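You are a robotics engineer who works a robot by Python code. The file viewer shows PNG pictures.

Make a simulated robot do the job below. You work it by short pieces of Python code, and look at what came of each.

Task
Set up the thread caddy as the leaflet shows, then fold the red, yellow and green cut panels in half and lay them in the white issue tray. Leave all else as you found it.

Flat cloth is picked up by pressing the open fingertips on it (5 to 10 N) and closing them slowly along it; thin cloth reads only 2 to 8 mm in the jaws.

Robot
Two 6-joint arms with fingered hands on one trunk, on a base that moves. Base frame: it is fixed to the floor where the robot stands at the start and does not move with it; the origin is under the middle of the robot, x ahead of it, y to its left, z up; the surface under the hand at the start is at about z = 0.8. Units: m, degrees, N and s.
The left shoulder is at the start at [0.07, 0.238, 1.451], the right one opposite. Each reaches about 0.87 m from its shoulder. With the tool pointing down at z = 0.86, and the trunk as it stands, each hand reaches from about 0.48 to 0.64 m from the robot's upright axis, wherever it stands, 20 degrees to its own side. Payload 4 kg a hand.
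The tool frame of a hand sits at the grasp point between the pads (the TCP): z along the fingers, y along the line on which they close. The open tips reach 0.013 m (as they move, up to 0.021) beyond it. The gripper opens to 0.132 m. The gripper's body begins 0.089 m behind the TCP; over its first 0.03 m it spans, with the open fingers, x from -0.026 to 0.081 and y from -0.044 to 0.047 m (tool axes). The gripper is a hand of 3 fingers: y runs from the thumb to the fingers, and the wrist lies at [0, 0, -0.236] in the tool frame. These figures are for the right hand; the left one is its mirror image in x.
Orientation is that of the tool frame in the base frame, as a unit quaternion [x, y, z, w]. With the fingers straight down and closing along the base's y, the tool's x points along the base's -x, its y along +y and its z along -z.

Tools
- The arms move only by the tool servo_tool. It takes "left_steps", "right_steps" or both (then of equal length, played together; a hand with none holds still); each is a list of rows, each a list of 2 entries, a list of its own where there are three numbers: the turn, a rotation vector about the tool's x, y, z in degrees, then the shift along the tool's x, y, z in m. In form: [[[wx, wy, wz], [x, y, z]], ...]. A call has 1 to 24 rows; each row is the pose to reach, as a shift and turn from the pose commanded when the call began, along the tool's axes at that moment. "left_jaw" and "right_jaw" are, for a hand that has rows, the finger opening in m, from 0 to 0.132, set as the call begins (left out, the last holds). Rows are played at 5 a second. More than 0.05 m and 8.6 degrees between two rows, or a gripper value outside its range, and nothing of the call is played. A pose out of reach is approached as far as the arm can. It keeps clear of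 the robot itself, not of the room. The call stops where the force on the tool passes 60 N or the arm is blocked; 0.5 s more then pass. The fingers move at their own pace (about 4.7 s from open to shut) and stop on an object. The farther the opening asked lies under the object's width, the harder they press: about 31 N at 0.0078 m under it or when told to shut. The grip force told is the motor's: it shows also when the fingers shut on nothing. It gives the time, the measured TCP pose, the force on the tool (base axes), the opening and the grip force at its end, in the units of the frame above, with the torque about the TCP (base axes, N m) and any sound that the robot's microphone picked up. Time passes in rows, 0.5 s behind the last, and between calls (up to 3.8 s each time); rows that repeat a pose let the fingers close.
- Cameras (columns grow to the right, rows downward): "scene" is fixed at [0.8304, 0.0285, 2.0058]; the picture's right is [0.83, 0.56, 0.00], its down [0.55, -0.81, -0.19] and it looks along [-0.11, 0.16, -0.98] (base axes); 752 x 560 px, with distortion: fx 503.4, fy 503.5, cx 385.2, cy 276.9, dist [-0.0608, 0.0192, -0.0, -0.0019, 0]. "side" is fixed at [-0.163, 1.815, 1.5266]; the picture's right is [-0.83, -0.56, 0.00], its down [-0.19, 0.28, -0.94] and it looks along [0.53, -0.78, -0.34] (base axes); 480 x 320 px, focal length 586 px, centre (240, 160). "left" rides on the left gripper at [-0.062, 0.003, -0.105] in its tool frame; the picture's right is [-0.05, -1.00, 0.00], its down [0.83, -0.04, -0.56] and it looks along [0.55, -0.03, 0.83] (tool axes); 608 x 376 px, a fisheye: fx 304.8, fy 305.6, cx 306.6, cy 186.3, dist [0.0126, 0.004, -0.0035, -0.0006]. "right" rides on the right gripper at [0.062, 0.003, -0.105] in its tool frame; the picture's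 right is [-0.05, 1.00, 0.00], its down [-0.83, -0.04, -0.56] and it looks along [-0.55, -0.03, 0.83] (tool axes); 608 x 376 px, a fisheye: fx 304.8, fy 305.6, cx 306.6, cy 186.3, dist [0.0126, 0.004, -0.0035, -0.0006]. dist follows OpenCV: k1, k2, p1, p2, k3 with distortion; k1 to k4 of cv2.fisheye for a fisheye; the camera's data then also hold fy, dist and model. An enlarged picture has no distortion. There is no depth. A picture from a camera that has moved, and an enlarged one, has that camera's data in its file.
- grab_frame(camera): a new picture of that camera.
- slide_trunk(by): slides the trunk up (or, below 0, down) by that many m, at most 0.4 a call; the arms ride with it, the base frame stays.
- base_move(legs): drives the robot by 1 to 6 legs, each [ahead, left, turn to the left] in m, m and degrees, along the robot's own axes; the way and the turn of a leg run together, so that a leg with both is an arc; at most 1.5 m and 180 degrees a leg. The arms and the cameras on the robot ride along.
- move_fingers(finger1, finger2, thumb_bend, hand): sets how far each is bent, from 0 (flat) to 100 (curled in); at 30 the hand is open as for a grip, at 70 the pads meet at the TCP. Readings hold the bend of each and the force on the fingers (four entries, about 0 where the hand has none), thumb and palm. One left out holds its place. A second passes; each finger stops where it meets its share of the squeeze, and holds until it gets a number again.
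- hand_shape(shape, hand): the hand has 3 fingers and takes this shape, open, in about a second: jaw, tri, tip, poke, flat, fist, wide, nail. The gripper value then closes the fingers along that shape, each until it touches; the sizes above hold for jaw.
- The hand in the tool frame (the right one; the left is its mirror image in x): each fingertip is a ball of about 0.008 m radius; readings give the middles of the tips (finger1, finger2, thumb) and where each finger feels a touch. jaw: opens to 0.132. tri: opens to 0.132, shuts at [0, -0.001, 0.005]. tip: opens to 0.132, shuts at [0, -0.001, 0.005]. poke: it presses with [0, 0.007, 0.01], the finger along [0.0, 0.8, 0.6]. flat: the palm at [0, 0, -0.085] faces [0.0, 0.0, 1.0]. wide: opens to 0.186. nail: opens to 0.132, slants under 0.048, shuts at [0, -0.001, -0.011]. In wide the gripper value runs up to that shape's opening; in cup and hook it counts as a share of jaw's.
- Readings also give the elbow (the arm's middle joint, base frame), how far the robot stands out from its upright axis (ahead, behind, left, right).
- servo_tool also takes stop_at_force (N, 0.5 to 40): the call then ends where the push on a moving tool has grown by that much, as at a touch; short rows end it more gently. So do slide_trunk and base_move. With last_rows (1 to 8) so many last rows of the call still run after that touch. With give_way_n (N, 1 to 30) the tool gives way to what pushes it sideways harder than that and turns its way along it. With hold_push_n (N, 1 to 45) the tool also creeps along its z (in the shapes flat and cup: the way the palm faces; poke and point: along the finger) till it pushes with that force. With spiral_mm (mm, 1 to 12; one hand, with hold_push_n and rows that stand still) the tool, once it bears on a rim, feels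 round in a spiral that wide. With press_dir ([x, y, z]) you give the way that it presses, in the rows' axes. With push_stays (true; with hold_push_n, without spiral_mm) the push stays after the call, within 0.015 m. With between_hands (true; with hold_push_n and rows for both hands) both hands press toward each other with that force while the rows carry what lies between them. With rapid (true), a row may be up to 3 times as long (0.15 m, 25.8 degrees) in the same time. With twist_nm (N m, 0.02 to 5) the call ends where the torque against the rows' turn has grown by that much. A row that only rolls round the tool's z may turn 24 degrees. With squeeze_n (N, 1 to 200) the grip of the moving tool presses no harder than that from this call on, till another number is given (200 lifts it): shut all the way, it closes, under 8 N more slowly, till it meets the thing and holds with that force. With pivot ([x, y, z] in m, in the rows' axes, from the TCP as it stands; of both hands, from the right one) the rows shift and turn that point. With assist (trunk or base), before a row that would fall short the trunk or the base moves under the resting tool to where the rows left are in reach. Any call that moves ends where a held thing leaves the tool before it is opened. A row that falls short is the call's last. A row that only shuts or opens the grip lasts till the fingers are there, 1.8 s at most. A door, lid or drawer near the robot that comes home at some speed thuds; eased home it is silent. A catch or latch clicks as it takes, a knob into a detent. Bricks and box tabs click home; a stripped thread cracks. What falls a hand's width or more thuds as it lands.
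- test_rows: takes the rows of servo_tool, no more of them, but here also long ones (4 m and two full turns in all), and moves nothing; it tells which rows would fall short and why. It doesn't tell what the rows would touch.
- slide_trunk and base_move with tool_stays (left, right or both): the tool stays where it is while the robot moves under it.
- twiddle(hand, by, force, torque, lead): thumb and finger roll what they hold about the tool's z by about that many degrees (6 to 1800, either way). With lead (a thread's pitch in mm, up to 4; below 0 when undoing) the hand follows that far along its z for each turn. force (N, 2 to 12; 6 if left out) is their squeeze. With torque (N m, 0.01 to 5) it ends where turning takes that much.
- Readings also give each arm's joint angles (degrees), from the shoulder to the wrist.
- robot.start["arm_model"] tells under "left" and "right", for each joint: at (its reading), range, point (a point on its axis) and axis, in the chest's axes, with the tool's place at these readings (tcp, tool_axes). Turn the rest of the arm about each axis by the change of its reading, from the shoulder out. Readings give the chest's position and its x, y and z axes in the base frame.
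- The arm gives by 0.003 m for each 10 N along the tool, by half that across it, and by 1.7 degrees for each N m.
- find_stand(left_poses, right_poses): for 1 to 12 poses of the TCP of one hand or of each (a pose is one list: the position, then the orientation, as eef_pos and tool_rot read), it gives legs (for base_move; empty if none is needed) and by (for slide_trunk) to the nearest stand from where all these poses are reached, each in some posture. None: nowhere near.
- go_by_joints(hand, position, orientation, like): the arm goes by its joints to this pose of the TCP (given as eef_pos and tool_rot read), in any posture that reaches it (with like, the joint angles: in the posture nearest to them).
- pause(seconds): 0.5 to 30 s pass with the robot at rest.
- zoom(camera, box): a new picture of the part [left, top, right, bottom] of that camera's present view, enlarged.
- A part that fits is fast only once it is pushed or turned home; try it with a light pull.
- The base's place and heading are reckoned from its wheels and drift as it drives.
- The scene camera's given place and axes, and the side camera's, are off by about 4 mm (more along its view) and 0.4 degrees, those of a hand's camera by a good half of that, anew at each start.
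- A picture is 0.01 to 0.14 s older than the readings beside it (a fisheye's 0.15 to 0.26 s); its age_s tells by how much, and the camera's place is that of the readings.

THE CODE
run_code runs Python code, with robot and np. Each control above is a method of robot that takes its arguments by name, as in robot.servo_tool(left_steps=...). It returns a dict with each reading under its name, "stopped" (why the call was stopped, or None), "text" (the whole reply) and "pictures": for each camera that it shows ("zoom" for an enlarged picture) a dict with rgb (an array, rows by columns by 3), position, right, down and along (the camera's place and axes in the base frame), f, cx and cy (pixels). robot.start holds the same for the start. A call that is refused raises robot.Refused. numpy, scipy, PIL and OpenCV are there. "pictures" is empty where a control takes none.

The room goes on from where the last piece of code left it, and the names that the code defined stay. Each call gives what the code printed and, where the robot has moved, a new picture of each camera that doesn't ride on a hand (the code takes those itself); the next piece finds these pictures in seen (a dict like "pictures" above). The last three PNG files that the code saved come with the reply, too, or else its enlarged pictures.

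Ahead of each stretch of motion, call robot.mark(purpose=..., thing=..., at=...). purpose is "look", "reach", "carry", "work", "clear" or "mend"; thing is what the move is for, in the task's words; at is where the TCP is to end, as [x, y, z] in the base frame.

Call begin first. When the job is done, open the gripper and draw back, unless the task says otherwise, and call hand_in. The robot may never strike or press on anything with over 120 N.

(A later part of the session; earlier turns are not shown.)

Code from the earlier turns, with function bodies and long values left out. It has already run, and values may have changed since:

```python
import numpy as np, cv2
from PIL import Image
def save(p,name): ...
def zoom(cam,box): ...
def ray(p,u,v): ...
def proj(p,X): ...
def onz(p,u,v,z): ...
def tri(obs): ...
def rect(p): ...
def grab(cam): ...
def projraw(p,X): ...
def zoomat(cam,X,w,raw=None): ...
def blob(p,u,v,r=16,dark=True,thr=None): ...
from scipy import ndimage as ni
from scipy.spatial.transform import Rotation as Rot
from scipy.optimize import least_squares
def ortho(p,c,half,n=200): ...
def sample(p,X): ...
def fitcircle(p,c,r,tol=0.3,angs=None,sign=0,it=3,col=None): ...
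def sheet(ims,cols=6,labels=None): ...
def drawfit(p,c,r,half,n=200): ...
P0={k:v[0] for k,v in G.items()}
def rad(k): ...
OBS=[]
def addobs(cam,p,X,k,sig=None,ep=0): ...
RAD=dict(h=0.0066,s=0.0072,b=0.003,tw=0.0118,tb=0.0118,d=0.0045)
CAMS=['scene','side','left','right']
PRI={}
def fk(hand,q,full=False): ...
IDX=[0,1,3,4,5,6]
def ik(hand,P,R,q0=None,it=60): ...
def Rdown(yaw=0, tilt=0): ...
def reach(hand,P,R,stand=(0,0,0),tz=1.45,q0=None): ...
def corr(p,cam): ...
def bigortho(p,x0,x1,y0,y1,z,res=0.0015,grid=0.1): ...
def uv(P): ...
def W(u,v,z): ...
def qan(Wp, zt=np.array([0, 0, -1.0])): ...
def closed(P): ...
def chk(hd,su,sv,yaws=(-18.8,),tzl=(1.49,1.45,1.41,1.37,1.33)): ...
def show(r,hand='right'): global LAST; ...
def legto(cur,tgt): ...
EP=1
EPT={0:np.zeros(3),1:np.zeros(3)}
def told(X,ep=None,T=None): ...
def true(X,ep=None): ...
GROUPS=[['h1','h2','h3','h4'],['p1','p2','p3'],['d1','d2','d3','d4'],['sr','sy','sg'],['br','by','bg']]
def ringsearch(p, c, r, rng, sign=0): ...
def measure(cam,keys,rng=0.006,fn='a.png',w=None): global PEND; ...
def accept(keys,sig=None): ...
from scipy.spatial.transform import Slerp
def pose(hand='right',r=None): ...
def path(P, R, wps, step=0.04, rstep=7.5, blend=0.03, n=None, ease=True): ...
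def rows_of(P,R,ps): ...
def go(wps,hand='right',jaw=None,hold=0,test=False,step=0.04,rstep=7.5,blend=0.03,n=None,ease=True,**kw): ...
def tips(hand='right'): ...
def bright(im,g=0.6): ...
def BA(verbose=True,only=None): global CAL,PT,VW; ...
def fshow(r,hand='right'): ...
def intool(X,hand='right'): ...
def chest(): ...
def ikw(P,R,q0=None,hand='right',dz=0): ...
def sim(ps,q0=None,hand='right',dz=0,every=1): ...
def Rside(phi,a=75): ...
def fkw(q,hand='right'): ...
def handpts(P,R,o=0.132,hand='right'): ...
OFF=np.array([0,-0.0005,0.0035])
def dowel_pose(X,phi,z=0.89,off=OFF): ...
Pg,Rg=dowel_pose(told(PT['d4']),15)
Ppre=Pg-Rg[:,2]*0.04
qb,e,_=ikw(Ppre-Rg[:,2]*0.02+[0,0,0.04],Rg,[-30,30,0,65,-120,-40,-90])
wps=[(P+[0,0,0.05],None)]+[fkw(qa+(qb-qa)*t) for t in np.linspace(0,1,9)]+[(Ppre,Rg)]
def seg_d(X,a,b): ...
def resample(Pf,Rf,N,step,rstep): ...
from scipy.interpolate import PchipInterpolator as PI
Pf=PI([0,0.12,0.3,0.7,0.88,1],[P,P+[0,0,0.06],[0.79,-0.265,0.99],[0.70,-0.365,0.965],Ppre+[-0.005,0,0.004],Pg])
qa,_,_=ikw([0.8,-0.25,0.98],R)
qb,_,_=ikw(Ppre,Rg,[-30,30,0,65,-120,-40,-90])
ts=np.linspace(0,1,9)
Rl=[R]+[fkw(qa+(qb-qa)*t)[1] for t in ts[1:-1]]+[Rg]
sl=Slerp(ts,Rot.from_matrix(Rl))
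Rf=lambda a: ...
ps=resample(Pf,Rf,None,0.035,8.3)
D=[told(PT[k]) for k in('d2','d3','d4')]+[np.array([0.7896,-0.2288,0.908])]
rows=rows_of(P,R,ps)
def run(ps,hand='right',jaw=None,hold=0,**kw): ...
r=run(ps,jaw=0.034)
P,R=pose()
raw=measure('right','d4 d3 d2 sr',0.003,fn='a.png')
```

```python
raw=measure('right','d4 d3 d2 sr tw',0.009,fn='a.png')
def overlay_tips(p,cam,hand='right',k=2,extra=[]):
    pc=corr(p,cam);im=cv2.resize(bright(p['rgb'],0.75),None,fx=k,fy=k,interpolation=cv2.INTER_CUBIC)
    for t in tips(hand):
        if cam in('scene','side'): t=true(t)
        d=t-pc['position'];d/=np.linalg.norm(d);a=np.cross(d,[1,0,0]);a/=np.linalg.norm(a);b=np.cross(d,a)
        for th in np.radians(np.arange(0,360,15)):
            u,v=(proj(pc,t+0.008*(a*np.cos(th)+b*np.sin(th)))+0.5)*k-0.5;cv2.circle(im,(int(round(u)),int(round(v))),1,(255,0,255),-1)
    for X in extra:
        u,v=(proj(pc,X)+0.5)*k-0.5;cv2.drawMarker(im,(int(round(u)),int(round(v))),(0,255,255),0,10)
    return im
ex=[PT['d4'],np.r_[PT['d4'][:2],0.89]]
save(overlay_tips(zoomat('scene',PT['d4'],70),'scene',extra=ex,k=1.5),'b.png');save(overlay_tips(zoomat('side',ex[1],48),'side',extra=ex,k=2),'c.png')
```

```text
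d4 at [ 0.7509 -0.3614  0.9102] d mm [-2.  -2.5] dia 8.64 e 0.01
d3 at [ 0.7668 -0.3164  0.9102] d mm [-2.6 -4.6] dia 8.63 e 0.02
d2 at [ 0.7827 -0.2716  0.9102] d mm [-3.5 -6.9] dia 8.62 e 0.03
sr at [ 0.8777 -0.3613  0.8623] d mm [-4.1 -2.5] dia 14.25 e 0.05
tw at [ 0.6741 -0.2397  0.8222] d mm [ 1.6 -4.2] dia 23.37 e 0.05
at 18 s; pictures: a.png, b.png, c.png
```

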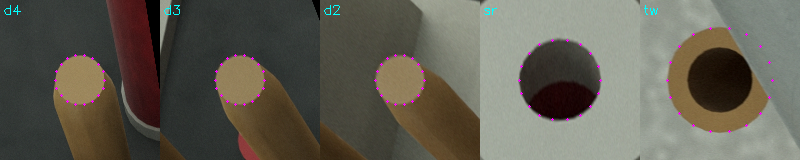

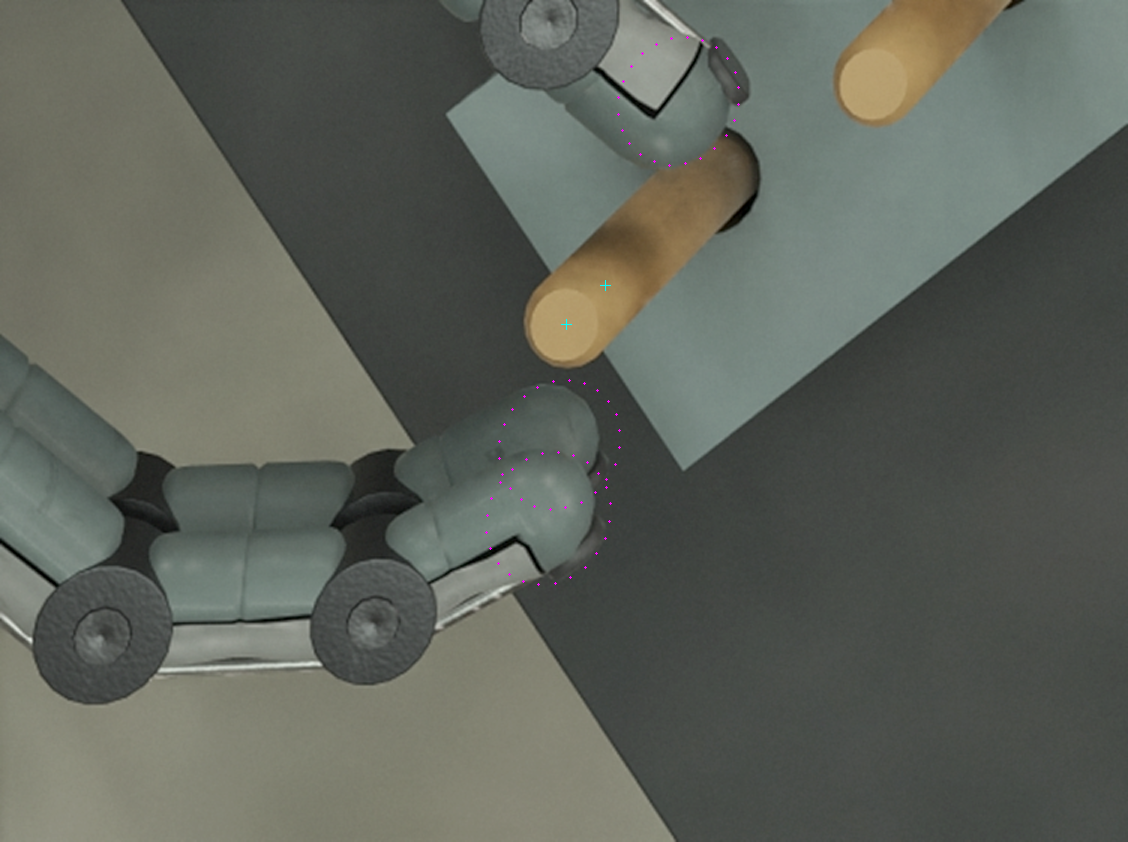

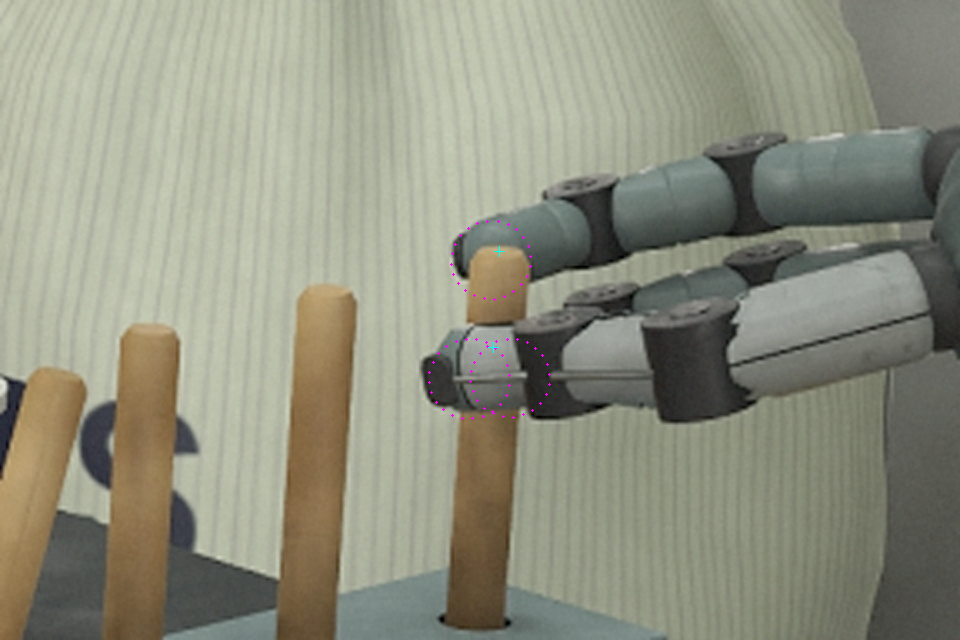

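```python
accept('d4 d3 d2 sr tw');BA()
print('dowel in tool',intool(np.r_[told(PT['d4'])[:2],0.89]))
```

```text
scene [-0.5718  0.2154  0.2812] [ 1.3878  1.6894 -1.7082] sd [0.13 0.11 0.08] [2.4 2.9 1.8]
side [ 0.0134  0.0327 -0.2365] [ 0.0603 -1.1538  1.3603] sd [0.06 0.08 0.1 ] [3.  2.1 4.1]
left [-0.1055  0.2047  0.0119] [-0.1993  2.1282  0.091 ] sd [0.18 0.13 0.15] [1.1 1.3 1.2]
right [-0.0097 -0.0469 -0.0404] [-0.8042  2.1815 -0.8574] sd [0.07 0.07 0.07] [0.3 0.3 0.8]
ep {1: (array([-0.7, -1.2]), np.float64(-0.56))}
bg told [ 0.4076 -0.2495  0.8126] [0.8 0.6 0.9]
br told [ 0.8914 -0.2216  0.8126] [1.  0.8 0.9]
by told [ 0.6219 -0.3275  0.8126] [0.8 0.7 0.9]
d1 told [ 0.8035 -0.2185  0.9096] [0.9 0.7 0.8]
d2 told [ 0.7866 -0.2658  0.9096] [0.9 0.7 0.8]
d3 told [ 0.7699 -0.3129  0.9096] [0.9 0.7 0.8]
d4 told [ 0.7533 -0.3601  0.9096] [0.9 0.7 0.8]
h1 told [0.6206 0.1061 0.8312] [0.8 0.8 0.8]
h2 told [0.599  0.0446 0.8312] [0.8 0.8 0.8]
h3 told [ 0.5773 -0.0168  0.8312] [0.8 0.7 0.8]
h4 told [ 0.5255 -0.0887  0.8312] [0.7 0.7 0.8]
p1 told [0.5595 0.1268 0.8482] [0.9 1.1 0.9]
p2 told [0.5378 0.0656 0.8482] [0.9 1.1 0.9]
p3 told [0.5164 0.0041 0.8482] [0.9 1.1 0.9]
sg told [0.6385 0.2281 0.8616] [0.9 0.9 0.8]
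sr told [ 0.8824 -0.3601  0.8616] [1.  0.8 0.8]
sy told [ 0.4976 -0.266   0.8616] [0.7 0.6 0.8]
tb told [0.7585 0.1389 0.8215] [0.9 0.9 0.9]
tw told [ 0.6727 -0.2367  0.8215] [0.8 0.6 0.8]
rms 0.46388778343493814 []
dowel in tool [-0.0002  0.0007  0.0035]
at 18 s; pictures: none, as the robot has not moved
```

```python
Z0=[[0,0,0],[0,0,0]]
r=robot.servo_tool(right_steps=[Z0],right_jaw=0,squeeze_n=20);show(r);fshow(r)
save(overlay_tips(zoomat('scene',PT['d4'],70),'scene',extra=ex,k=1.5),'b.png');save(overlay_tips(zoomat('side',ex[1]-[0,0,0.015],60),'side',extra=ex,k=2),'c.png')
p=zoom('right',[220,90,400,270]);save(cv2.resize(p['rgb'],None,fx=1.5,fy=1.5),'a.png')
```

```text
t 20.0 stop None pos [0.7497, -0.3602, 0.8912] F [0.3, 0.0, 0.3] open 0.0072 grip 20.1 q [-35.4, 35.4, 0.0, 63.8, -120.8, -39.5, -92.7] chest [0.1073, -0.1045, 1.4504]
   > left_mean force: [0.06, 0.0, 0.0]
   > right_mean force: [0.52, 0.0, 0.36]
[68.0, 68.0, 68.0] [8.4, 9.1, 0.0, 0.0, 17.5, 0.1] [[0.0121, 0.0112, 0.0049], [-0.0124, 0.0109, 0.0045], [-0.0002, -0.0112, 0.0044]] [[0.0112, 0.0056, 0.0038], [-0.0112, 0.0063, 0.0063], [-0.0001, -0.0062, 0.0053]] [-0.03, 0.08, -0.01]
at 20 s; pictures: scene, side, b.png, c.png, a.png
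```

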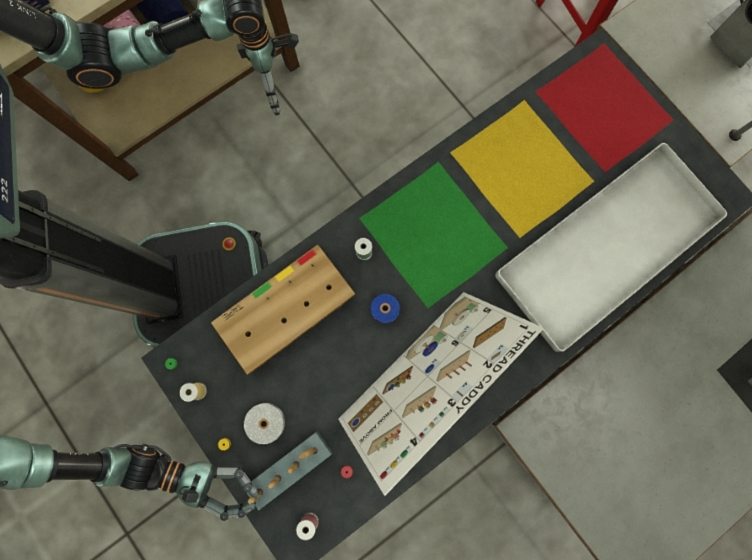

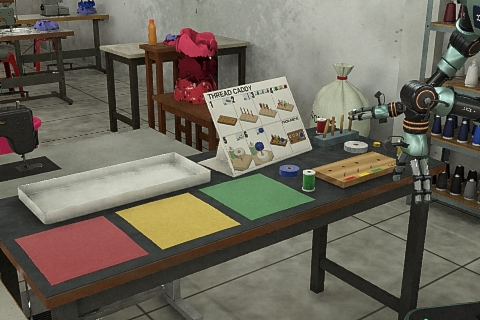

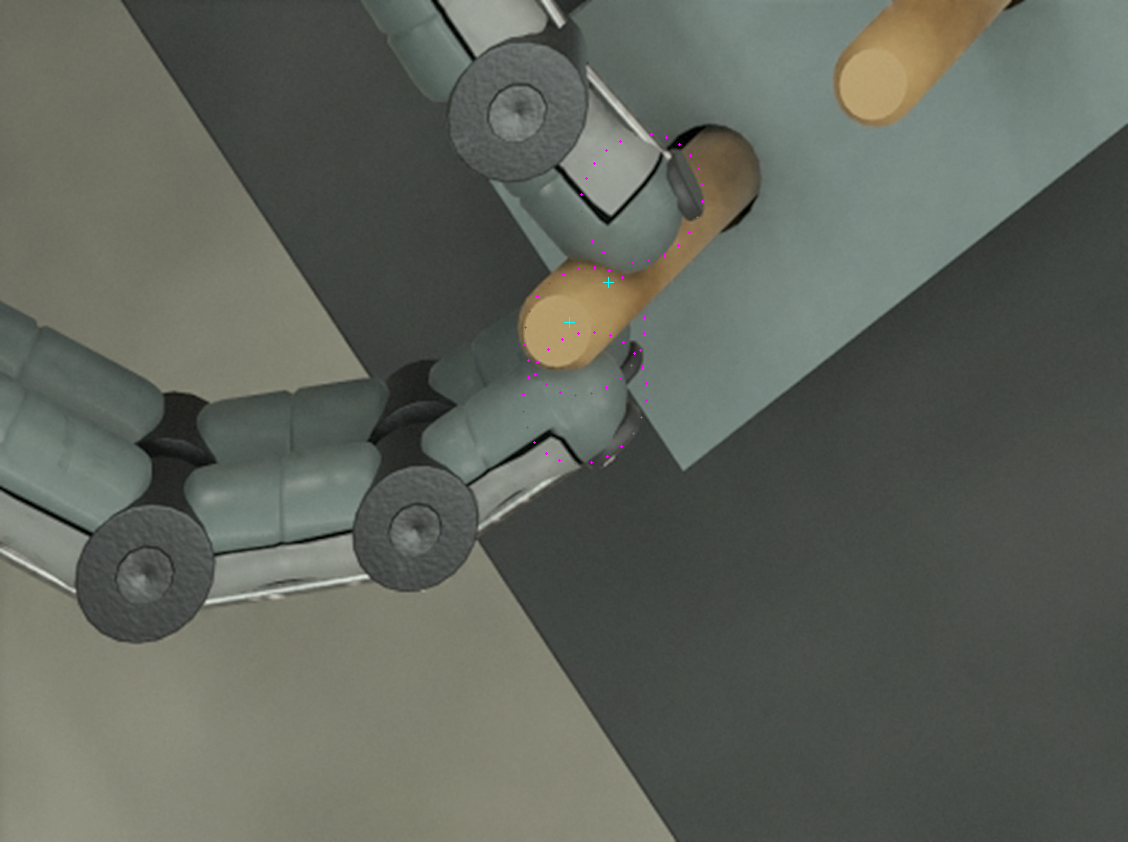

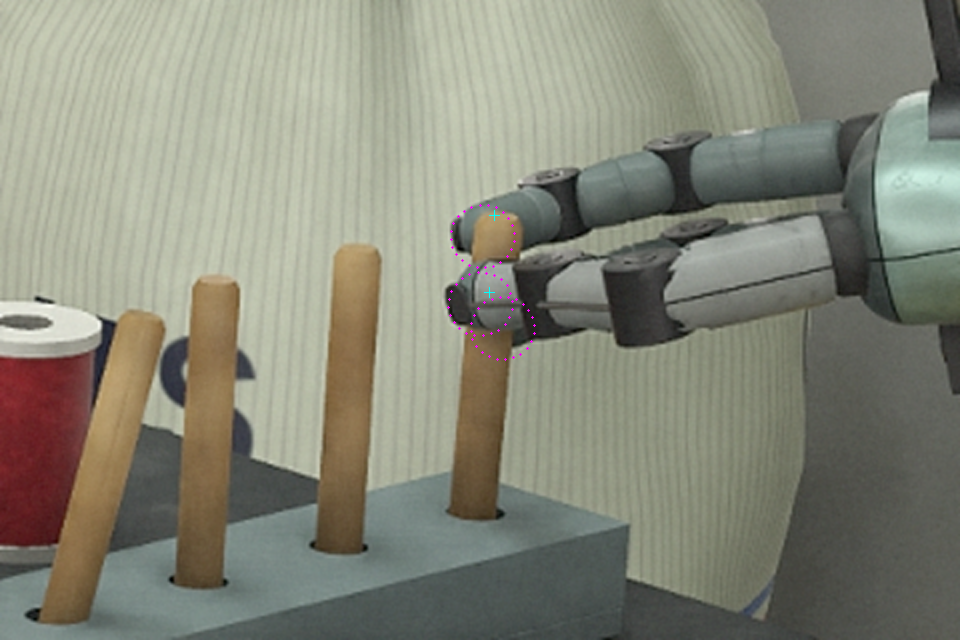

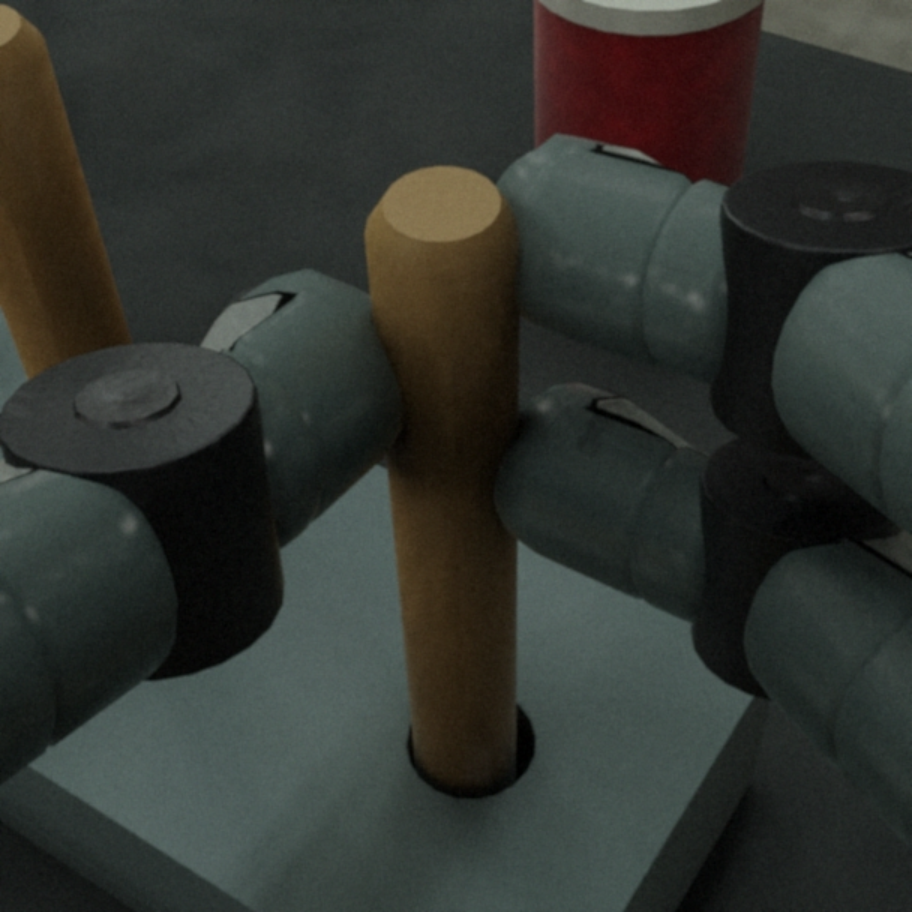

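```python
P,R=pose();Ph,Rh=dowel_pose(told(PT['h1']),26,0.93)
wps=[(P+[0,0,0.042],R),(P+[-0.035,0.02,0.065],None),(Ph+[0.012,-0.045,0.015],None),(Ph,Rh)]
ps=path(P,R,wps,0.04,7,blend=0.02);ps=[(P+[0,0,0.008],R)]+ps
sim(ps,every=3)
robot.mark(purpose='carry',thing='dowel',at=[Ph[0],Ph[1],0.891])
r=run(ps);fshow(r)
P,R=pose();print('err',(P-Ph)*1000,np.degrees(Rot.from_matrix(R@Rh.T).as_rotvec()))
Xh=PT['h1']
zs_=zoomat('side',Xh+[0,0,0.05],80);zc_=zoomat('scene',Xh+[0,0,0.04],70);zr_=zoom('right',[220,100,400,300])
save(cv2.resize(zr_['rgb'],None,fx=1.5,fy=1.5),'a.png');save(overlay_tips(zc_,'scene',extra=[Xh],k=1.5),'b.png');save(overlay_tips(zs_,'side',extra=[Xh],k=2),'c.png')
```

```text
0 [ 0.75  -0.36   0.899] [ -37.   36.   66. -118.  -39.  -95.] m 29 
3 [ 0.712 -0.325  0.956] [ -51.   42.   90.  -96.  -43. -115.] m 15 
6 [ 0.687 -0.211  0.953] [ -43.   28.   97.  -96.  -34. -136.] m 23 
9 [ 0.663 -0.097  0.95 ] [ -33.   11.   98.  -99.  -25. -153.] m 19 
12 [0.639 0.017 0.947] [ -24.   -6.   93. -108.  -20. -161.] m 11 
15 [0.618 0.104 0.931] [ -15.  -15.   81. -125.  -21. -154.] m 8 
t 24.2 stop None pos [0.6299, 0.0467, 0.9436] F [0.7, -0.1, 0.2] open 0.0072 grip 19.9 q [-21.8, -9.2, 0.0, 90.8, -114.4, -19.0, -159.1] chest [0.1067, -0.1031, 1.4504]
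   > right hand out of reach, approached as far as the arm can: row 14 (row 14: the arm would meet the robot's body; short by 0.007 m and 0.0 degrees)
[68.0, 68.0, 68.0] [8.8, 8.5, 0.0, 0.1, 17.5, 0.0] [[0.0121, 0.0112, 0.0049], [-0.0124, 0.0109, 0.0045], [-0.0002, -0.0112, 0.0044]] [[0.011, 0.0061, 0.0042], [-0.0109, 0.0055, 0.0069], [-0.0001, -0.0056, 0.0057]] [-0.01, 0.08, 0.06]
err [ 12.1568 -57.4258  12.6941] [-0.1325 -0.1322 -0.9369]
at 24 s; pictures: scene, side, a.png, b.png, c.png
```

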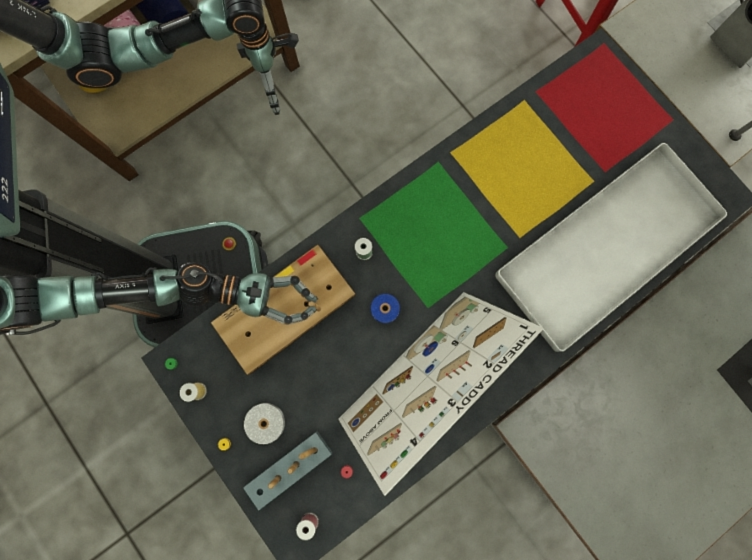

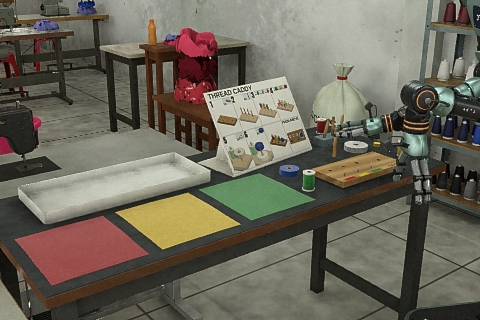

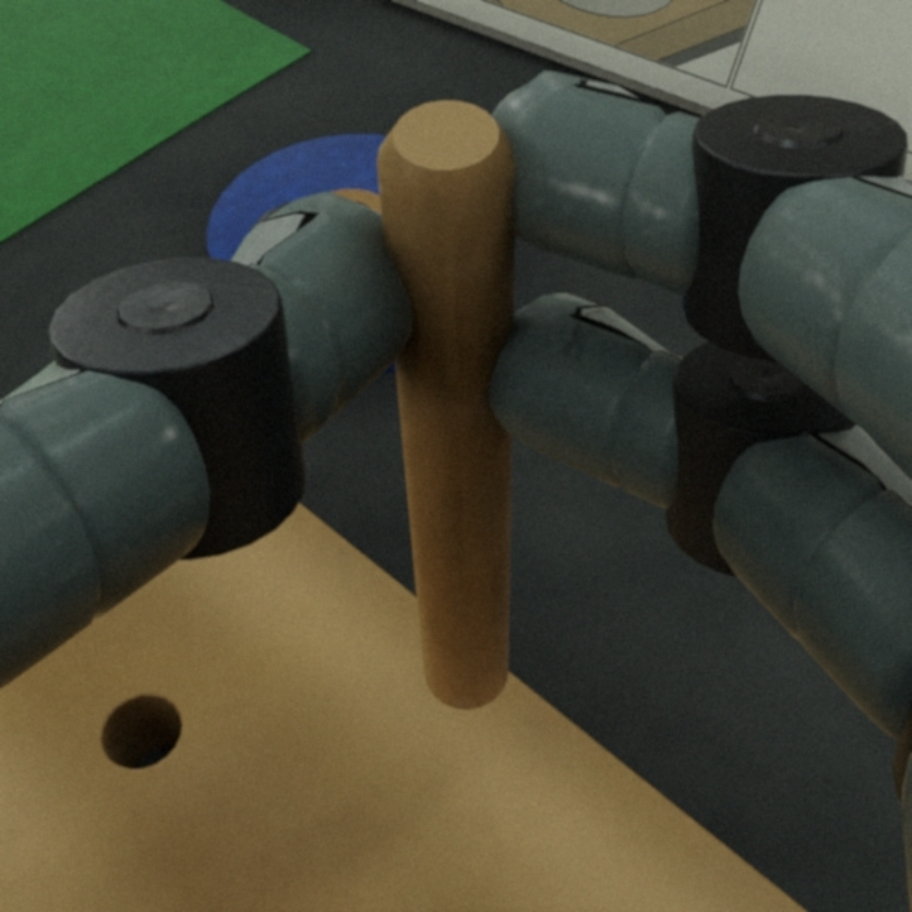

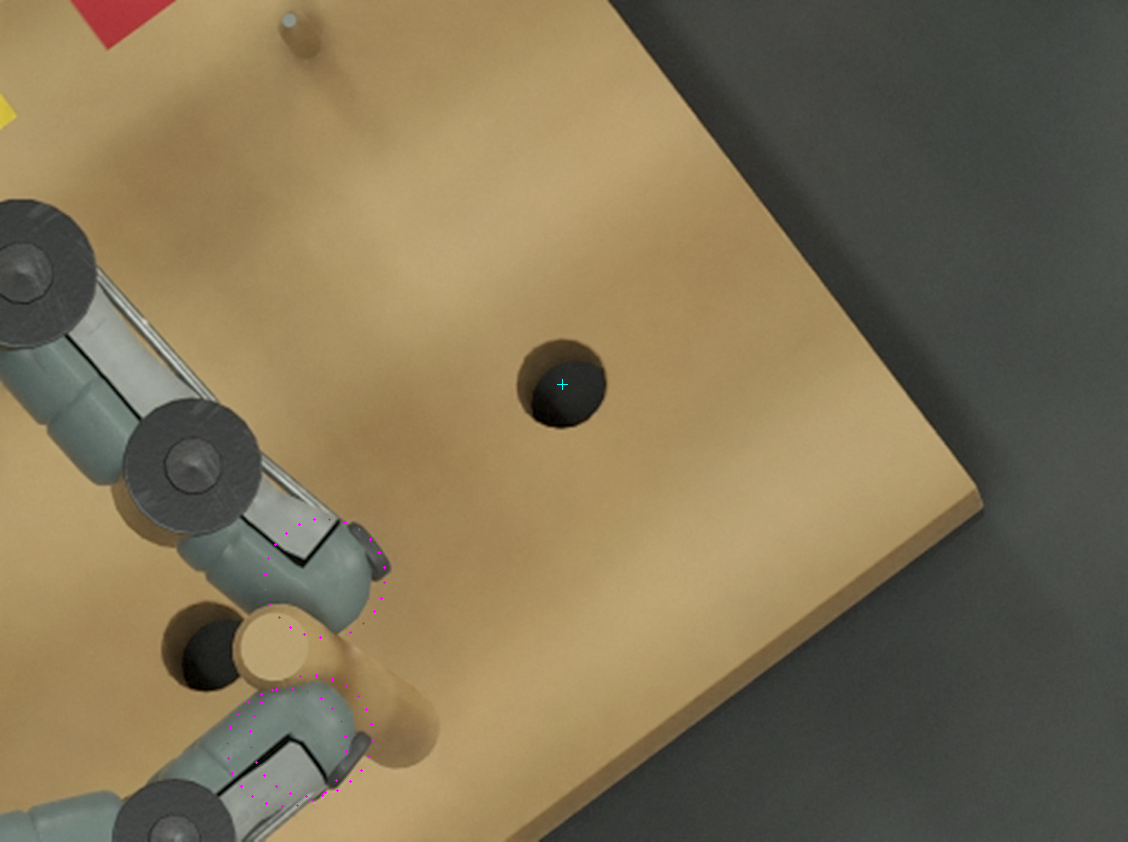

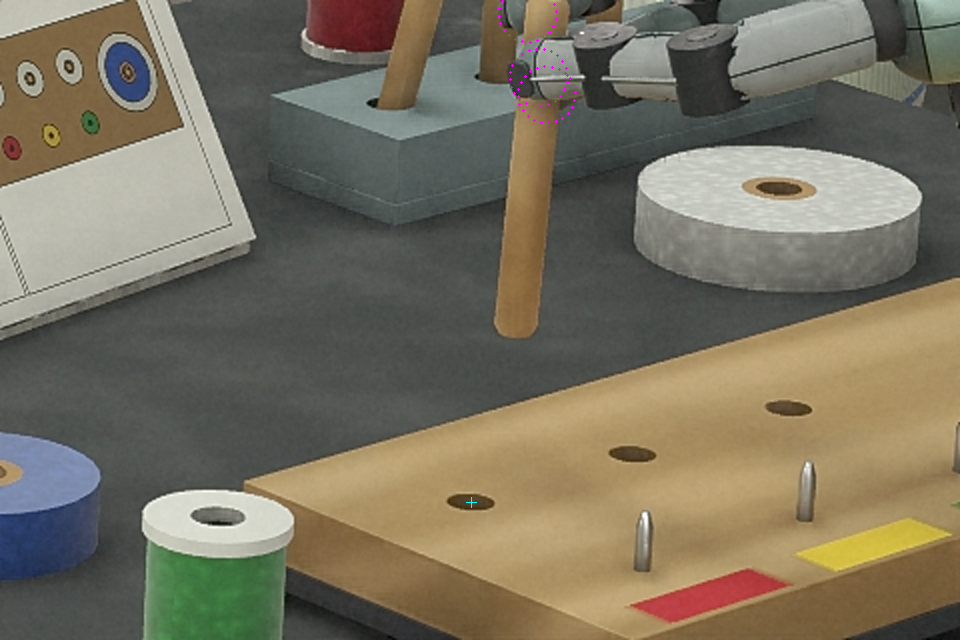

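```python
def test(pl,hand='right',quiet=False):
    P,R=pose(hand);t=robot.test_rows(**{hand+'_steps':rows_of(P,R,pl)})['text'].split('\n')[0]
    return t
for a in(75,):
  for phi in(26,32,36,40,44,48):
    R=Rside(phi,a);X=told(PT['h1'])
    pl=[(np.r_[X[:2],z]-R@OFF,R) for z in(0.93,0.91,0.888)]
    print(a,phi,[np.round(ikw(*p_)[0][IDX]) for p_ in pl[::2]],test(pl)[:200])
for phi in(26,32,36,40):
    R=Rside(phi);X=told(PT['h2'])
    pl=[(np.r_[X[:2],z]-R@OFF,R) for z in(0.93,0.91,0.888)]
    print('h2',phi,[np.round(ikw(*p_)[0][IDX]) for p_ in pl[::2]],test(pl)[:200])
```

```text
75 26 [array([ -15.,  -15.,   81., -125.,  -21., -154.]), array([ -10.,  -13.,   69., -136.,  -27., -139.])] right hand would fall short: row 1, 2, 3 (row 1: the arm would meet the robot's body; short by 0.058 m and 0.0 degrees; no clear posture reaches the last pose from here; it does with the base 0.071 m 
75 32 [array([ -16.,  -12.,   83., -131.,  -15., -147.]), array([ -12.,  -10.,   71., -144.,  -21., -131.])] right hand would fall short: row 1, 2, 3 (row 1: the arm would meet the robot's body; short by 0.054 m and 6.0 degrees; no clear posture reaches the last pose from here; it does with the base 0.071 m 
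75 36 [array([ -17.,   -9.,   84., -138.,  -11., -139.]), array([ -12.,   -8.,   72., -153.,  -18., -122.])] every row is in reach
75 40 [array([ -17.,   -7.,   85., -153.,   -8., -122.]), array([ -13.,   -6.,   73., -164.,  -16., -110.])] every row is in reach
75 44 [array([ -17.,   -5.,   85., -180.,   -7.,  -94.]), array([ -13.,   -4.,   73., -179.,  -15.,  -95.])] right hand would fall short: row 2, 3 (row 2: joint 4 at its end (1 is at the shoulder); short by 0.012 m and 2.0 degrees; another posture of the arm reaches the last pose; with assist the robot looks
75 48 [array([ -17.,   -2.,   85.,  -30.,    7., -243.]), array([ -13.,   -2.,   73., -194.,  -15.,  -79.])] right hand would fall short: row 1, 2, 3 (row 1: joint 4 at its end (1 is at the shoulder); short by 0.011 m and 5.0 degrees; another posture of the arm reaches the last pose; with assist the robot lo
h2 26 [array([ -25.,  -12.,   89., -129.,  -20., -146.]), array([ -20.,  -10.,   77., -139.,  -26., -134.])] right hand would fall short: row 1, 2, 3 (row 1: the arm would meet the robot's body; short by 0.033 m and 1.0 degrees; no clear posture reaches the last pose from here; it does with the base 0.071 m 
h2 32 [array([ -26.,   -8.,   91., -137.,  -15., -137.]), array([ -21.,   -7.,   79., -148.,  -21., -124.])] every row is in reach
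h2 36 [array([ -26.,   -6.,   91., -146.,  -12., -126.]), array([ -22.,   -5.,   80., -157.,  -19., -114.])] every row is in reach
h2 40 [array([ -27.,   -3.,   92., -160.,  -10., -111.]), array([ -22.,   -2.,   80., -168.,  -18., -103.])] every row is in reach
at 24 s; pictures: scene, side
```

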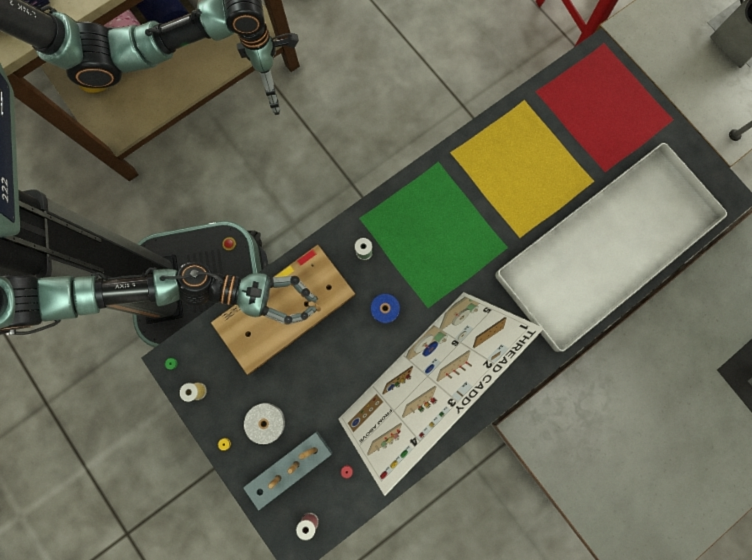

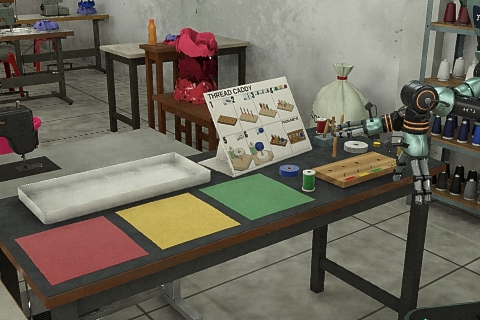

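```python
def viewcam(p,cam):
    # picture with its camera in the true frame, all corrections applied
    if cam in('scene','side'): return corr(p,cam)
    c=CAL[cam]+VW.get((cam,)+tuple(np.round(p['position'],4)),np.zeros(6))
    R=np.stack([p['right'],p['down'],p['along']],1);U_,_,Vt=np.linalg.svd(R);R=U_@Vt
    q=dict(p);q['position']=true(np.array(p['position'])+R@c[3:]);R2=Rot.from_euler('z',-EPT[EP][2]).as_matrix()@R@Rot.from_rotvec(c[:3]).as_matrix()
    q['right'],q['down'],q['along']=R2.T;return q
def outline(pc,B,T,prof,n=90):
    # convex outline of a body of revolution; prof: (fraction along axis, offset along axis, radius)
    ax=(T-B)/np.linalg.norm(T-B);a=np.cross(ax,[1,0,0]);a/=np.linalg.norm(a);b=np.cross(ax,a);th=np.linspace(0,2*np.pi,72,endpoint=False)
    X=np.vstack([B+(T-B)*f+ax*o+r*(np.outer(np.cos(th),a)+np.outer(np.sin(th),b)) for f,o,r in prof])
    from scipy.spatial import ConvexHull
    uv_=proj(pc,X);return uv_[ConvexHull(uv_).vertices]
def polysample(H,step):
    H2=np.vstack([H,H[:1]]);L=np.r_[0,np.cumsum(np.linalg.norm(np.diff(H2,axis=0),axis=1))];s=np.arange(0,L[-1],step)
    pts=np.stack([np.interp(s,L,H2[:,k]) for k in range(2)],1);i=np.clip(np.searchsorted(L,s,side='right')-1,0,len(H)-1)
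    d=H2[i+1]-H2[i];d/=np.linalg.norm(d,axis=1)[:,None];return pts,np.stack([d[:,1],-d[:,0]],1)
def sdist(H,Q):
    H2=np.vstack([H,H[:1]]);d=np.diff(H2,axis=0);d/=np.linalg.norm(d,axis=1)[:,None]+1e-12;N=np.stack([d[:,1],-d[:,0]],1)
    return ((Q[:,None,:]-H[None])*N[None]).sum(2).max(1)
DPROF=[(0,0,.0045),(0,.0015,.006),(1,-.0015,.006),(1,0,.0045)]
def fitbody(pcs,B,T,prof,L=None,rngs=(0.003,0.0015,0.0008,0.0006),fn='a.png',mask=None,upright=0.2):
    x=np.r_[B,T].astype(float);x00=x.copy()
    for rg in rngs:
        E=[]
        for pc in pcs:
            sc=pc['f']/((x[:3]/2+x[3:]/2-pc['position'])@pc['along'])
            H=outline(pc,x[:3],x[3:],prof);pts,N=polysample(H,sc*0.0012);t=np.linspace(-rg*sc,rg*sc,41)
            Q=pts[:,None]+N[:,None]*t[None,:,None];im=np.sqrt(pc['rgb'].astype(float))
            S=np.stack([ni.map_coordinates(ni.gaussian_filter(im[...,k],0.8),[Q[...,1],Q[...,0]],order=1,mode='nearest') for k in range(3)],-1)
            Gd=np.linalg.norm(ni.gaussian_filter1d(S,1.5,axis=1,order=1),axis=2)/(t[1]-t[0]);k=Gd.argmax(1)
            ok=(k>1)&(k<39)&(Gd.max(1)>0.12)&(pts[:,0]>2)&(pts[:,1]>2)&(pts[:,0]<im.shape[1]-2)&(pts[:,1]<im.shape[0]-2)
            if mask: ok&=mask(pc,pts)
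            E.append((Q[np.arange(len(k)),k][ok],sc))
        def f(x):
            r=[sdist(outline(pc,x[:3],x[3:],prof),q)/sc/0.00015 for pc,(q,sc) in zip(pcs,E) if len(q)]
            r.append((x-x00)/0.005)
            if L: r.append([(np.linalg.norm(x[3:]-x[:3])-L)/0.00003])
            return np.concatenate(r)
        s=least_squares(f,x,loss='cauchy',f_scale=max(1,rg/0.0008),x_scale=0.001,diff_step=1e-5,max_nfev=30);x=s.x
    ims=[]
    for pc,(q,sc) in zip(pcs,E):
        H=outline(pc,x[:3],x[3:],prof);im=bright(pc['rgb'],0.8).copy()
        for u,v in polysample(H,6)[0]: cv2.circle(im,(int(round(u)),int(round(v))),0,(0,255,255),-1)
        c=(H.min(0)+H.max(0))/2;h=max((H.max(0)-H.min(0)).max()*0.6,60)
        im=cv2.warpAffine(im,np.float32([[250/h,0,250-c[0]*250/h],[0,250/h,250-c[1]*250/h]]),(500,500),flags=cv2.INTER_CUBIC);ims.append(im)
        print('inliers',(np.abs(sdist(H,q))/sc<0.0003).sum() if len(q) else 0,'of',len(q),end='; ')
    save(np.hstack(ims),fn);print()
    return x[:3],x[3:]
raw=measure('right','h1 h2 h3 tb sg',0.005,fn='b.png')
```

```text
h1 at [0.6189 0.1022 0.8312] d mm [-1.7 -3.8] dia 13.28 e 0.04
h2 at [0.5976 0.0416 0.8312] d mm [-1.3 -3. ] dia 13.29 e 0.04
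h3 out of view
tb at [0.7558 0.1356 0.8215] d mm [-2.7 -3.3] dia 22.43 e 0.34
sg at [0.6362 0.2221 0.8616] d mm [-2.2 -6. ] dia 14.41 e 0.05
at 24 s; pictures: b.png
```

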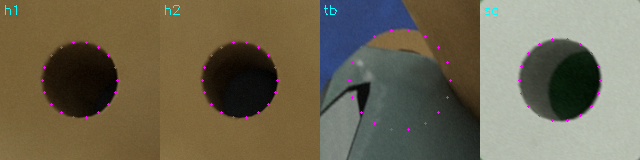

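```python
accept('h1 h2 sg')
for o in OBS:
    if 'fix' in o: o['sig']=0.01
BA(only=['h1','h2','h3','h4','d3'])
for v,c in VW.items(): print(v[0],np.array(v[1:]),np.round(np.degrees(c[:3]),2),np.round(c[3:]*1000,2))
def dowel_fit(L=None,B=None,T=None):
    P,R=pose();C=true(P+R@OFF)
    if T is None: T=C+[0,0,0.0195];B=T-[0,0,0.1]
    M=(B+T)/2
    pcs=[viewcam(zoom('right',[230,95,390,275]),'right'),viewcam(zoomat('side',M,66),'side'),viewcam(zoomat('scene',M,60),'scene')]
    B,T=fitbody(pcs,B,T,DPROF,L)
    ax=(T-B);print('B',told(B),'T',told(T),'L',np.linalg.norm(ax),'lean deg',np.degrees(ax[:2]/ax[2]),'tool B',intool(told(B)),'T',intool(told(T)))
    return B,T
B,T=dowel_fit()
```

```text
right [ 0.0121 -0.0599 -0.0907] [-1.276   1.2098 -0.2847] sd [0.07 0.06 0.07] [0.4 0.4 1.3]
ep {1: (array([ 0.8, -2.2]), np.float64(-0.46))}
d3 told [ 0.7704 -0.3129  0.9092] [1.  0.7 1. ]
h1 told [0.6207 0.1046 0.8308] [1.  0.8 1.1]
h2 told [0.5992 0.0433 0.8309] [0.9 0.7 1.1]
h3 told [ 0.5778 -0.018   0.8308] [0.9 0.7 1.1]
h4 told [ 0.5262 -0.0898  0.8309] [0.9 0.7 1.1]
rms 0.5233723987146289 []
left [0.5412 0.2723 1.0631] [-0.01  0.02  0.  ] [0.05 0.06 0.02]
right [ 0.4552 -0.2555  1.1317] [0.01 0.01 0.04] [0.1  0.   0.08]
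right [0.5544 0.0076 1.0302] [ 0.07 -0.05  0.03] [-0.27 -0.68 -0.17]
right [0.6082 0.0292 1.1321] [-0.02  0.03 -0.02] [-0.1  -0.01  0.44]
right [ 0.6689 -0.3859  0.9776] [-0.03 -0.03 -0.03] [ 0.23  0.37 -1.19]
right [ 0.7786 -0.2764  1.0449] [-0.01  0.01 -0.05] [-0.22 -0.13  0.39]
inliers 91 of 128; inliers 150 of 171; inliers 17 of 43; 
B [0.6348 0.0501 0.8625] T [0.632  0.0474 0.9623] L 0.09995268308749537 lean deg [-1.638  -1.5723] tool B [-0.0769 -0.0013  0.0266] T [ 0.0187  0.0003 -0.0027]
at 24 s; pictures: a.png
```

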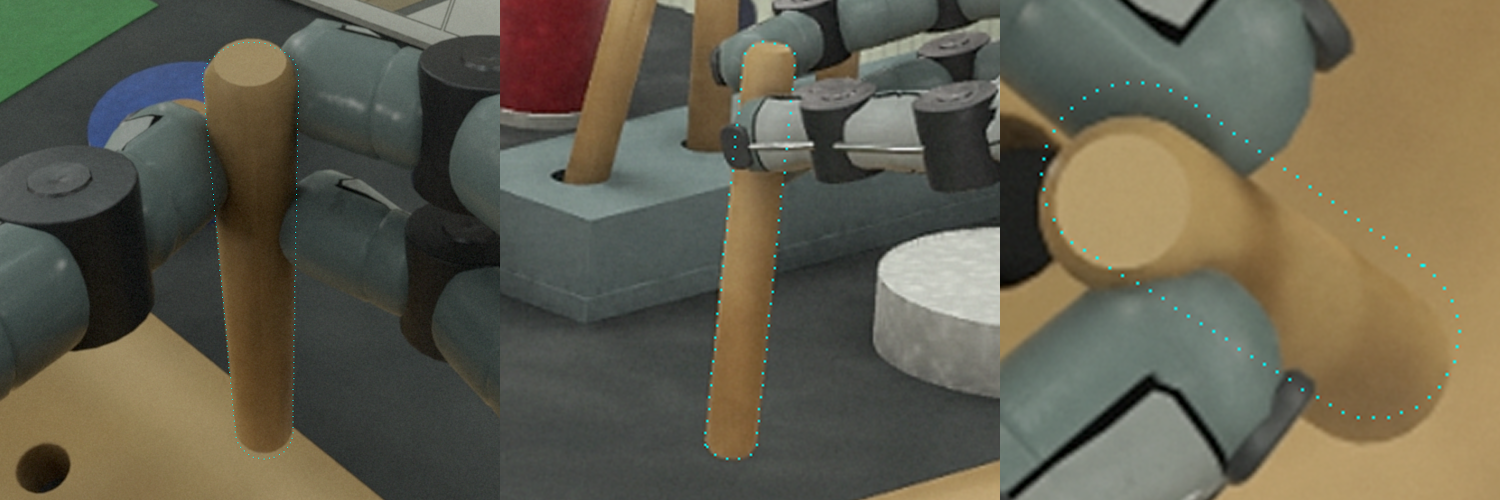

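```python
import re
src_sig=[0.0025,0.0007]
def BA(verbose=True,only=None):
    global CAL,PT,VW
    keys=sorted({o['k'] for o in OBS if 'fix' not in o});eps=sorted(e for e in EPT if e>0)
    vk=lambda o:(o['cam'],)+tuple(np.round(o['pos'],4))
    mov=lambda o:o['cam'] in('left','right') and 'fix' not in o
    views=sorted({vk(o) for o in OBS if mov(o)})
    n1=24+3*len(eps);n2=n1+3*len(keys)
    x0=np.r_[np.concatenate([CAL[c] for c in CAMS]),np.concatenate([EPT[e] for e in eps]),np.concatenate([PT.get(k,P0.get(k)) for k in keys]),np.concatenate([VW.get(v,np.zeros(6)) for v in views])]
    ci=np.array([CAMS.index(o['cam']) for o in OBS]);ki=np.array([keys.index(o['k']) if 'fix' not in o else 0 for o in OBS]);ei=np.array([o['ep'] for o in OBS])
    fx=np.array(['fix' in o for o in OBS]);FX=np.array([o['fix'] for o in OBS if 'fix' in o])
    vi=np.array([views.index(vk(o)) if mov(o) else len(views) for o in OBS])
    Rm=np.array([o['R'] for o in OBS]);Pm=np.array([o['pos'] for o in OBS]);Dm=np.array([o['d'] for o in OBS]);Sg=np.array([o['sig'] for o in OBS])
    Pp=np.array([P0[k] for k in keys]);cs=np.concatenate([np.r_[np.ones(3)*np.radians(0.35),.004,.004,.007]*(1 if i<2 else .55) for i in range(4)])
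    def res(x):
        C=x[:24].reshape(4,6);X=x[n1:n2].reshape(-1,3);Vw=np.vstack([x[n2:].reshape(-1,6),np.zeros(6)])
        Xo=X[ki].copy()
        for j,e in enumerate(eps): Xo[ei==e]=told(Xo[ei==e],e,x[24+3*j:27+3*j])
        Xo[fx]=FX
        c=C[ci]+Vw[vi]
        d=np.einsum('nji,nj->ni',Rm,Xo-Pm)-c[:,3:];d=Rot.from_rotvec(-c[:,:3]).apply(d);d/=np.linalg.norm(d,axis=1)[:,None]
        r=[((d-Dm)/Sg[:,None]).ravel(),x[:24]/cs,x[24:n1]/0.03,((X-Pp)/0.05).ravel(),(Vw[:-1]/np.repeat(src_sig,3)).ravel()]
        for g in GROUPS:
            g=[keys.index(k) for k in g if k in keys]
            if len(g)>1: r.append((X[g,2]-X[g,2].mean())/0.0001)
        r.append([(X[keys.index(k),ax]-val)/s for k,(ax,val,s) in PRI.items()])
        return np.concatenate(r)
    s=least_squares(res,x0,x_scale=0.001,loss='soft_l1',f_scale=2)
    x=s.x;cov=np.linalg.inv(s.jac.T@s.jac);sd=np.sqrt(np.diag(cov))
    CAL={c:x[6*i:6*i+6] for i,c in enumerate(CAMS)};PT.update({k:x[n1+3*i:n1+3+3*i] for i,k in enumerate(keys)})
    for j,e in enumerate(eps): EPT[e]=x[24+3*j:27+3*j]
    VW={v:x[n2+6*i:n2+6*i+6] for i,v in enumerate(views)}
    if verbose:
        for i,c in enumerate(CAMS):
            if c=='right' or only is None: print(c,np.degrees(CAL[c][:3]),CAL[c][3:]*1000,'sd',np.round(np.degrees(sd[6*i:6*i+3]),2),np.round(sd[6*i+3:6*i+6]*1000,1))
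        print('ep',{e:(np.round(EPT[e][:2]*1000,1),round(float(np.degrees(EPT[e][2])),2)) for e in eps})
        for i,k in enumerate(keys):
            if only is None or k in only: print(k,'told',told(PT[k]),np.round(sd[n1+3*i:n1+3+3*i]*1000,1))
        r=res(x)[:3*len(OBS)].reshape(-1,3);n=np.linalg.norm(r,axis=1)
        print('rms %.2f'%np.sqrt((n**2).mean()),[(i,o['cam'],o['k'],round(float(a),1)) for i,(o,a) in enumerate(zip(OBS,n)) if a>2])
def newpoint(k,X,r,cams=('right','scene'),rng=0.004,fn='b.png'):
    P0[k]=PT[k]=np.array(X);RAD[k]=r;ims=[]
    for cam in cams:
        measure(cam,k,rng,fn,w=60);accept(k);ims.append(np.array(Image.open(fn)))
    save(np.hstack(ims),fn)
newpoint('q1',T,0.0045)
BA(only=['h1','h2','q1'])
for v,c in VW.items(): print(v[0],np.array(v[1:]),np.round(np.degrees(c[:3]),2),np.round(c[3:]*1000,2))
B,T=dowel_fit(0.1,PT['q1']-[0,0,0.1],PT['q1'])
```

```text
q1 at [0.6314 0.0468 0.9623] d mm [-0.5 -0.6] dia 9.12 e 0.08
q1 at [0.6307 0.0519 0.9623] d mm [ 0.9 -2. ] dia 8.94 e 0.03
right [ 0.0165 -0.0966 -0.0279] [-0.9265  1.6546 -0.2441] sd [0.09 0.08 0.09] [0.4 0.5 1.4]
ep {1: (array([-0.4, -1.7]), -0.47)}
h1 told [0.6206 0.1057 0.8304] [1.1 1.  1.3]
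h2 told [0.5991 0.0442 0.8304] [1.1 1.  1.3]
q1 told [0.6322 0.0474 0.9624] [1.2 1.  1.2]
rms 0.49 [(84, 'scene', 'q1', 2.0)]
left [0.5412 0.2723 1.0631] [-0.04  0.07  0.01] [0.05 0.14 0.02]
right [ 0.4552 -0.2555  1.1317] [0.01 0.01 0.02] [0.02 0.01 0.11]
right [0.5544 0.0076 1.0302] [ 0.13 -0.29  0.17] [-0.15 -0.83 -0.04]
right [0.6082 0.0292 1.1321] [-0.04  0.12 -0.04] [-0.08  0.01  0.51]
right [ 0.6689 -0.3859  0.9776] [ 0.01 -0.04 -0.08] [ 0.01  0.45 -1.61]
right [ 0.7786 -0.2764  1.0449] [-0.01  0.02 -0.08] [-0.36 -0.37  0.53]
inliers 87 of 130; inliers 145 of 170; inliers 16 of 47; 
B [0.6348 0.0508 0.862 ] T [0.6321 0.0475 0.962 ] L 0.10000227828333864 lean deg [-1.5407 -1.8899] tool B [-0.0772 -0.0019  0.027 ] T [ 0.0183  0.0003 -0.0024]
at 24 s; pictures: b.png, a.png
```

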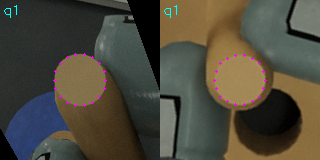

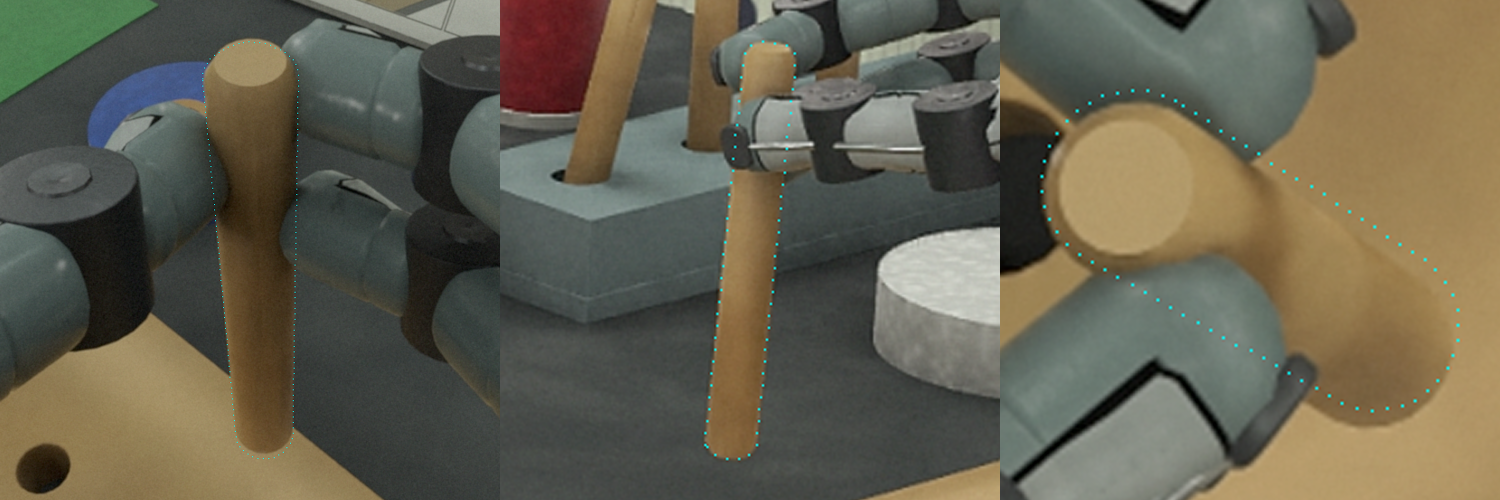

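```python
def held_pose(Bt,At,X,phi):
    # pose that puts tool point Bt at X, tool axis At upright, fingers heading phi
    a=np.array(At)/np.linalg.norm(At);f=np.array([0,0,1.])-a*a[2];f/=np.linalg.norm(f)
    h=np.array([np.cos(np.radians(phi)),np.sin(np.radians(phi)),0]);z=np.array([0,0,1.])
    R=np.stack([h,np.cross(z,h),z],1)@np.stack([f,np.cross(a,f),a],1).T
    return np.array(X)-R@Bt,R
Bt=intool(told(B))+[0,0.0008,0];At=intool(told(T))-intool(told(B))
H=told(PT['h1'])
for phi in(36,37,38,39):
    pl=[held_pose(Bt,At,H+[0,0,dz],phi) for dz in(0.006,-0.01,-0.026)]
    print(phi,[np.round(ikw(*p_)[0][IDX]) for p_ in pl[::2]],test(pl)[:100])
```

```text
36 [array([ -16.,   -9.,   83., -131.,  -11., -146.]), array([ -13.,   -8.,   73., -147.,  -15., -129.])] every row is in reach
37 [array([ -16.,   -9.,   83., -134.,  -10., -143.]), array([ -13.,   -8.,   74., -150.,  -15., -126.])] every row is in reach
38 [array([ -16.,   -8.,   83., -137.,   -9., -140.]), array([ -13.,   -7.,   74., -153.,  -14., -123.])] every row is in reach
39 [array([ -16.,   -8.,   83., -141.,   -8., -136.]), array([ -13.,   -7.,   74., -156.,  -13., -120.])] every row is in reach
at 24 s; pictures: scene, side
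```

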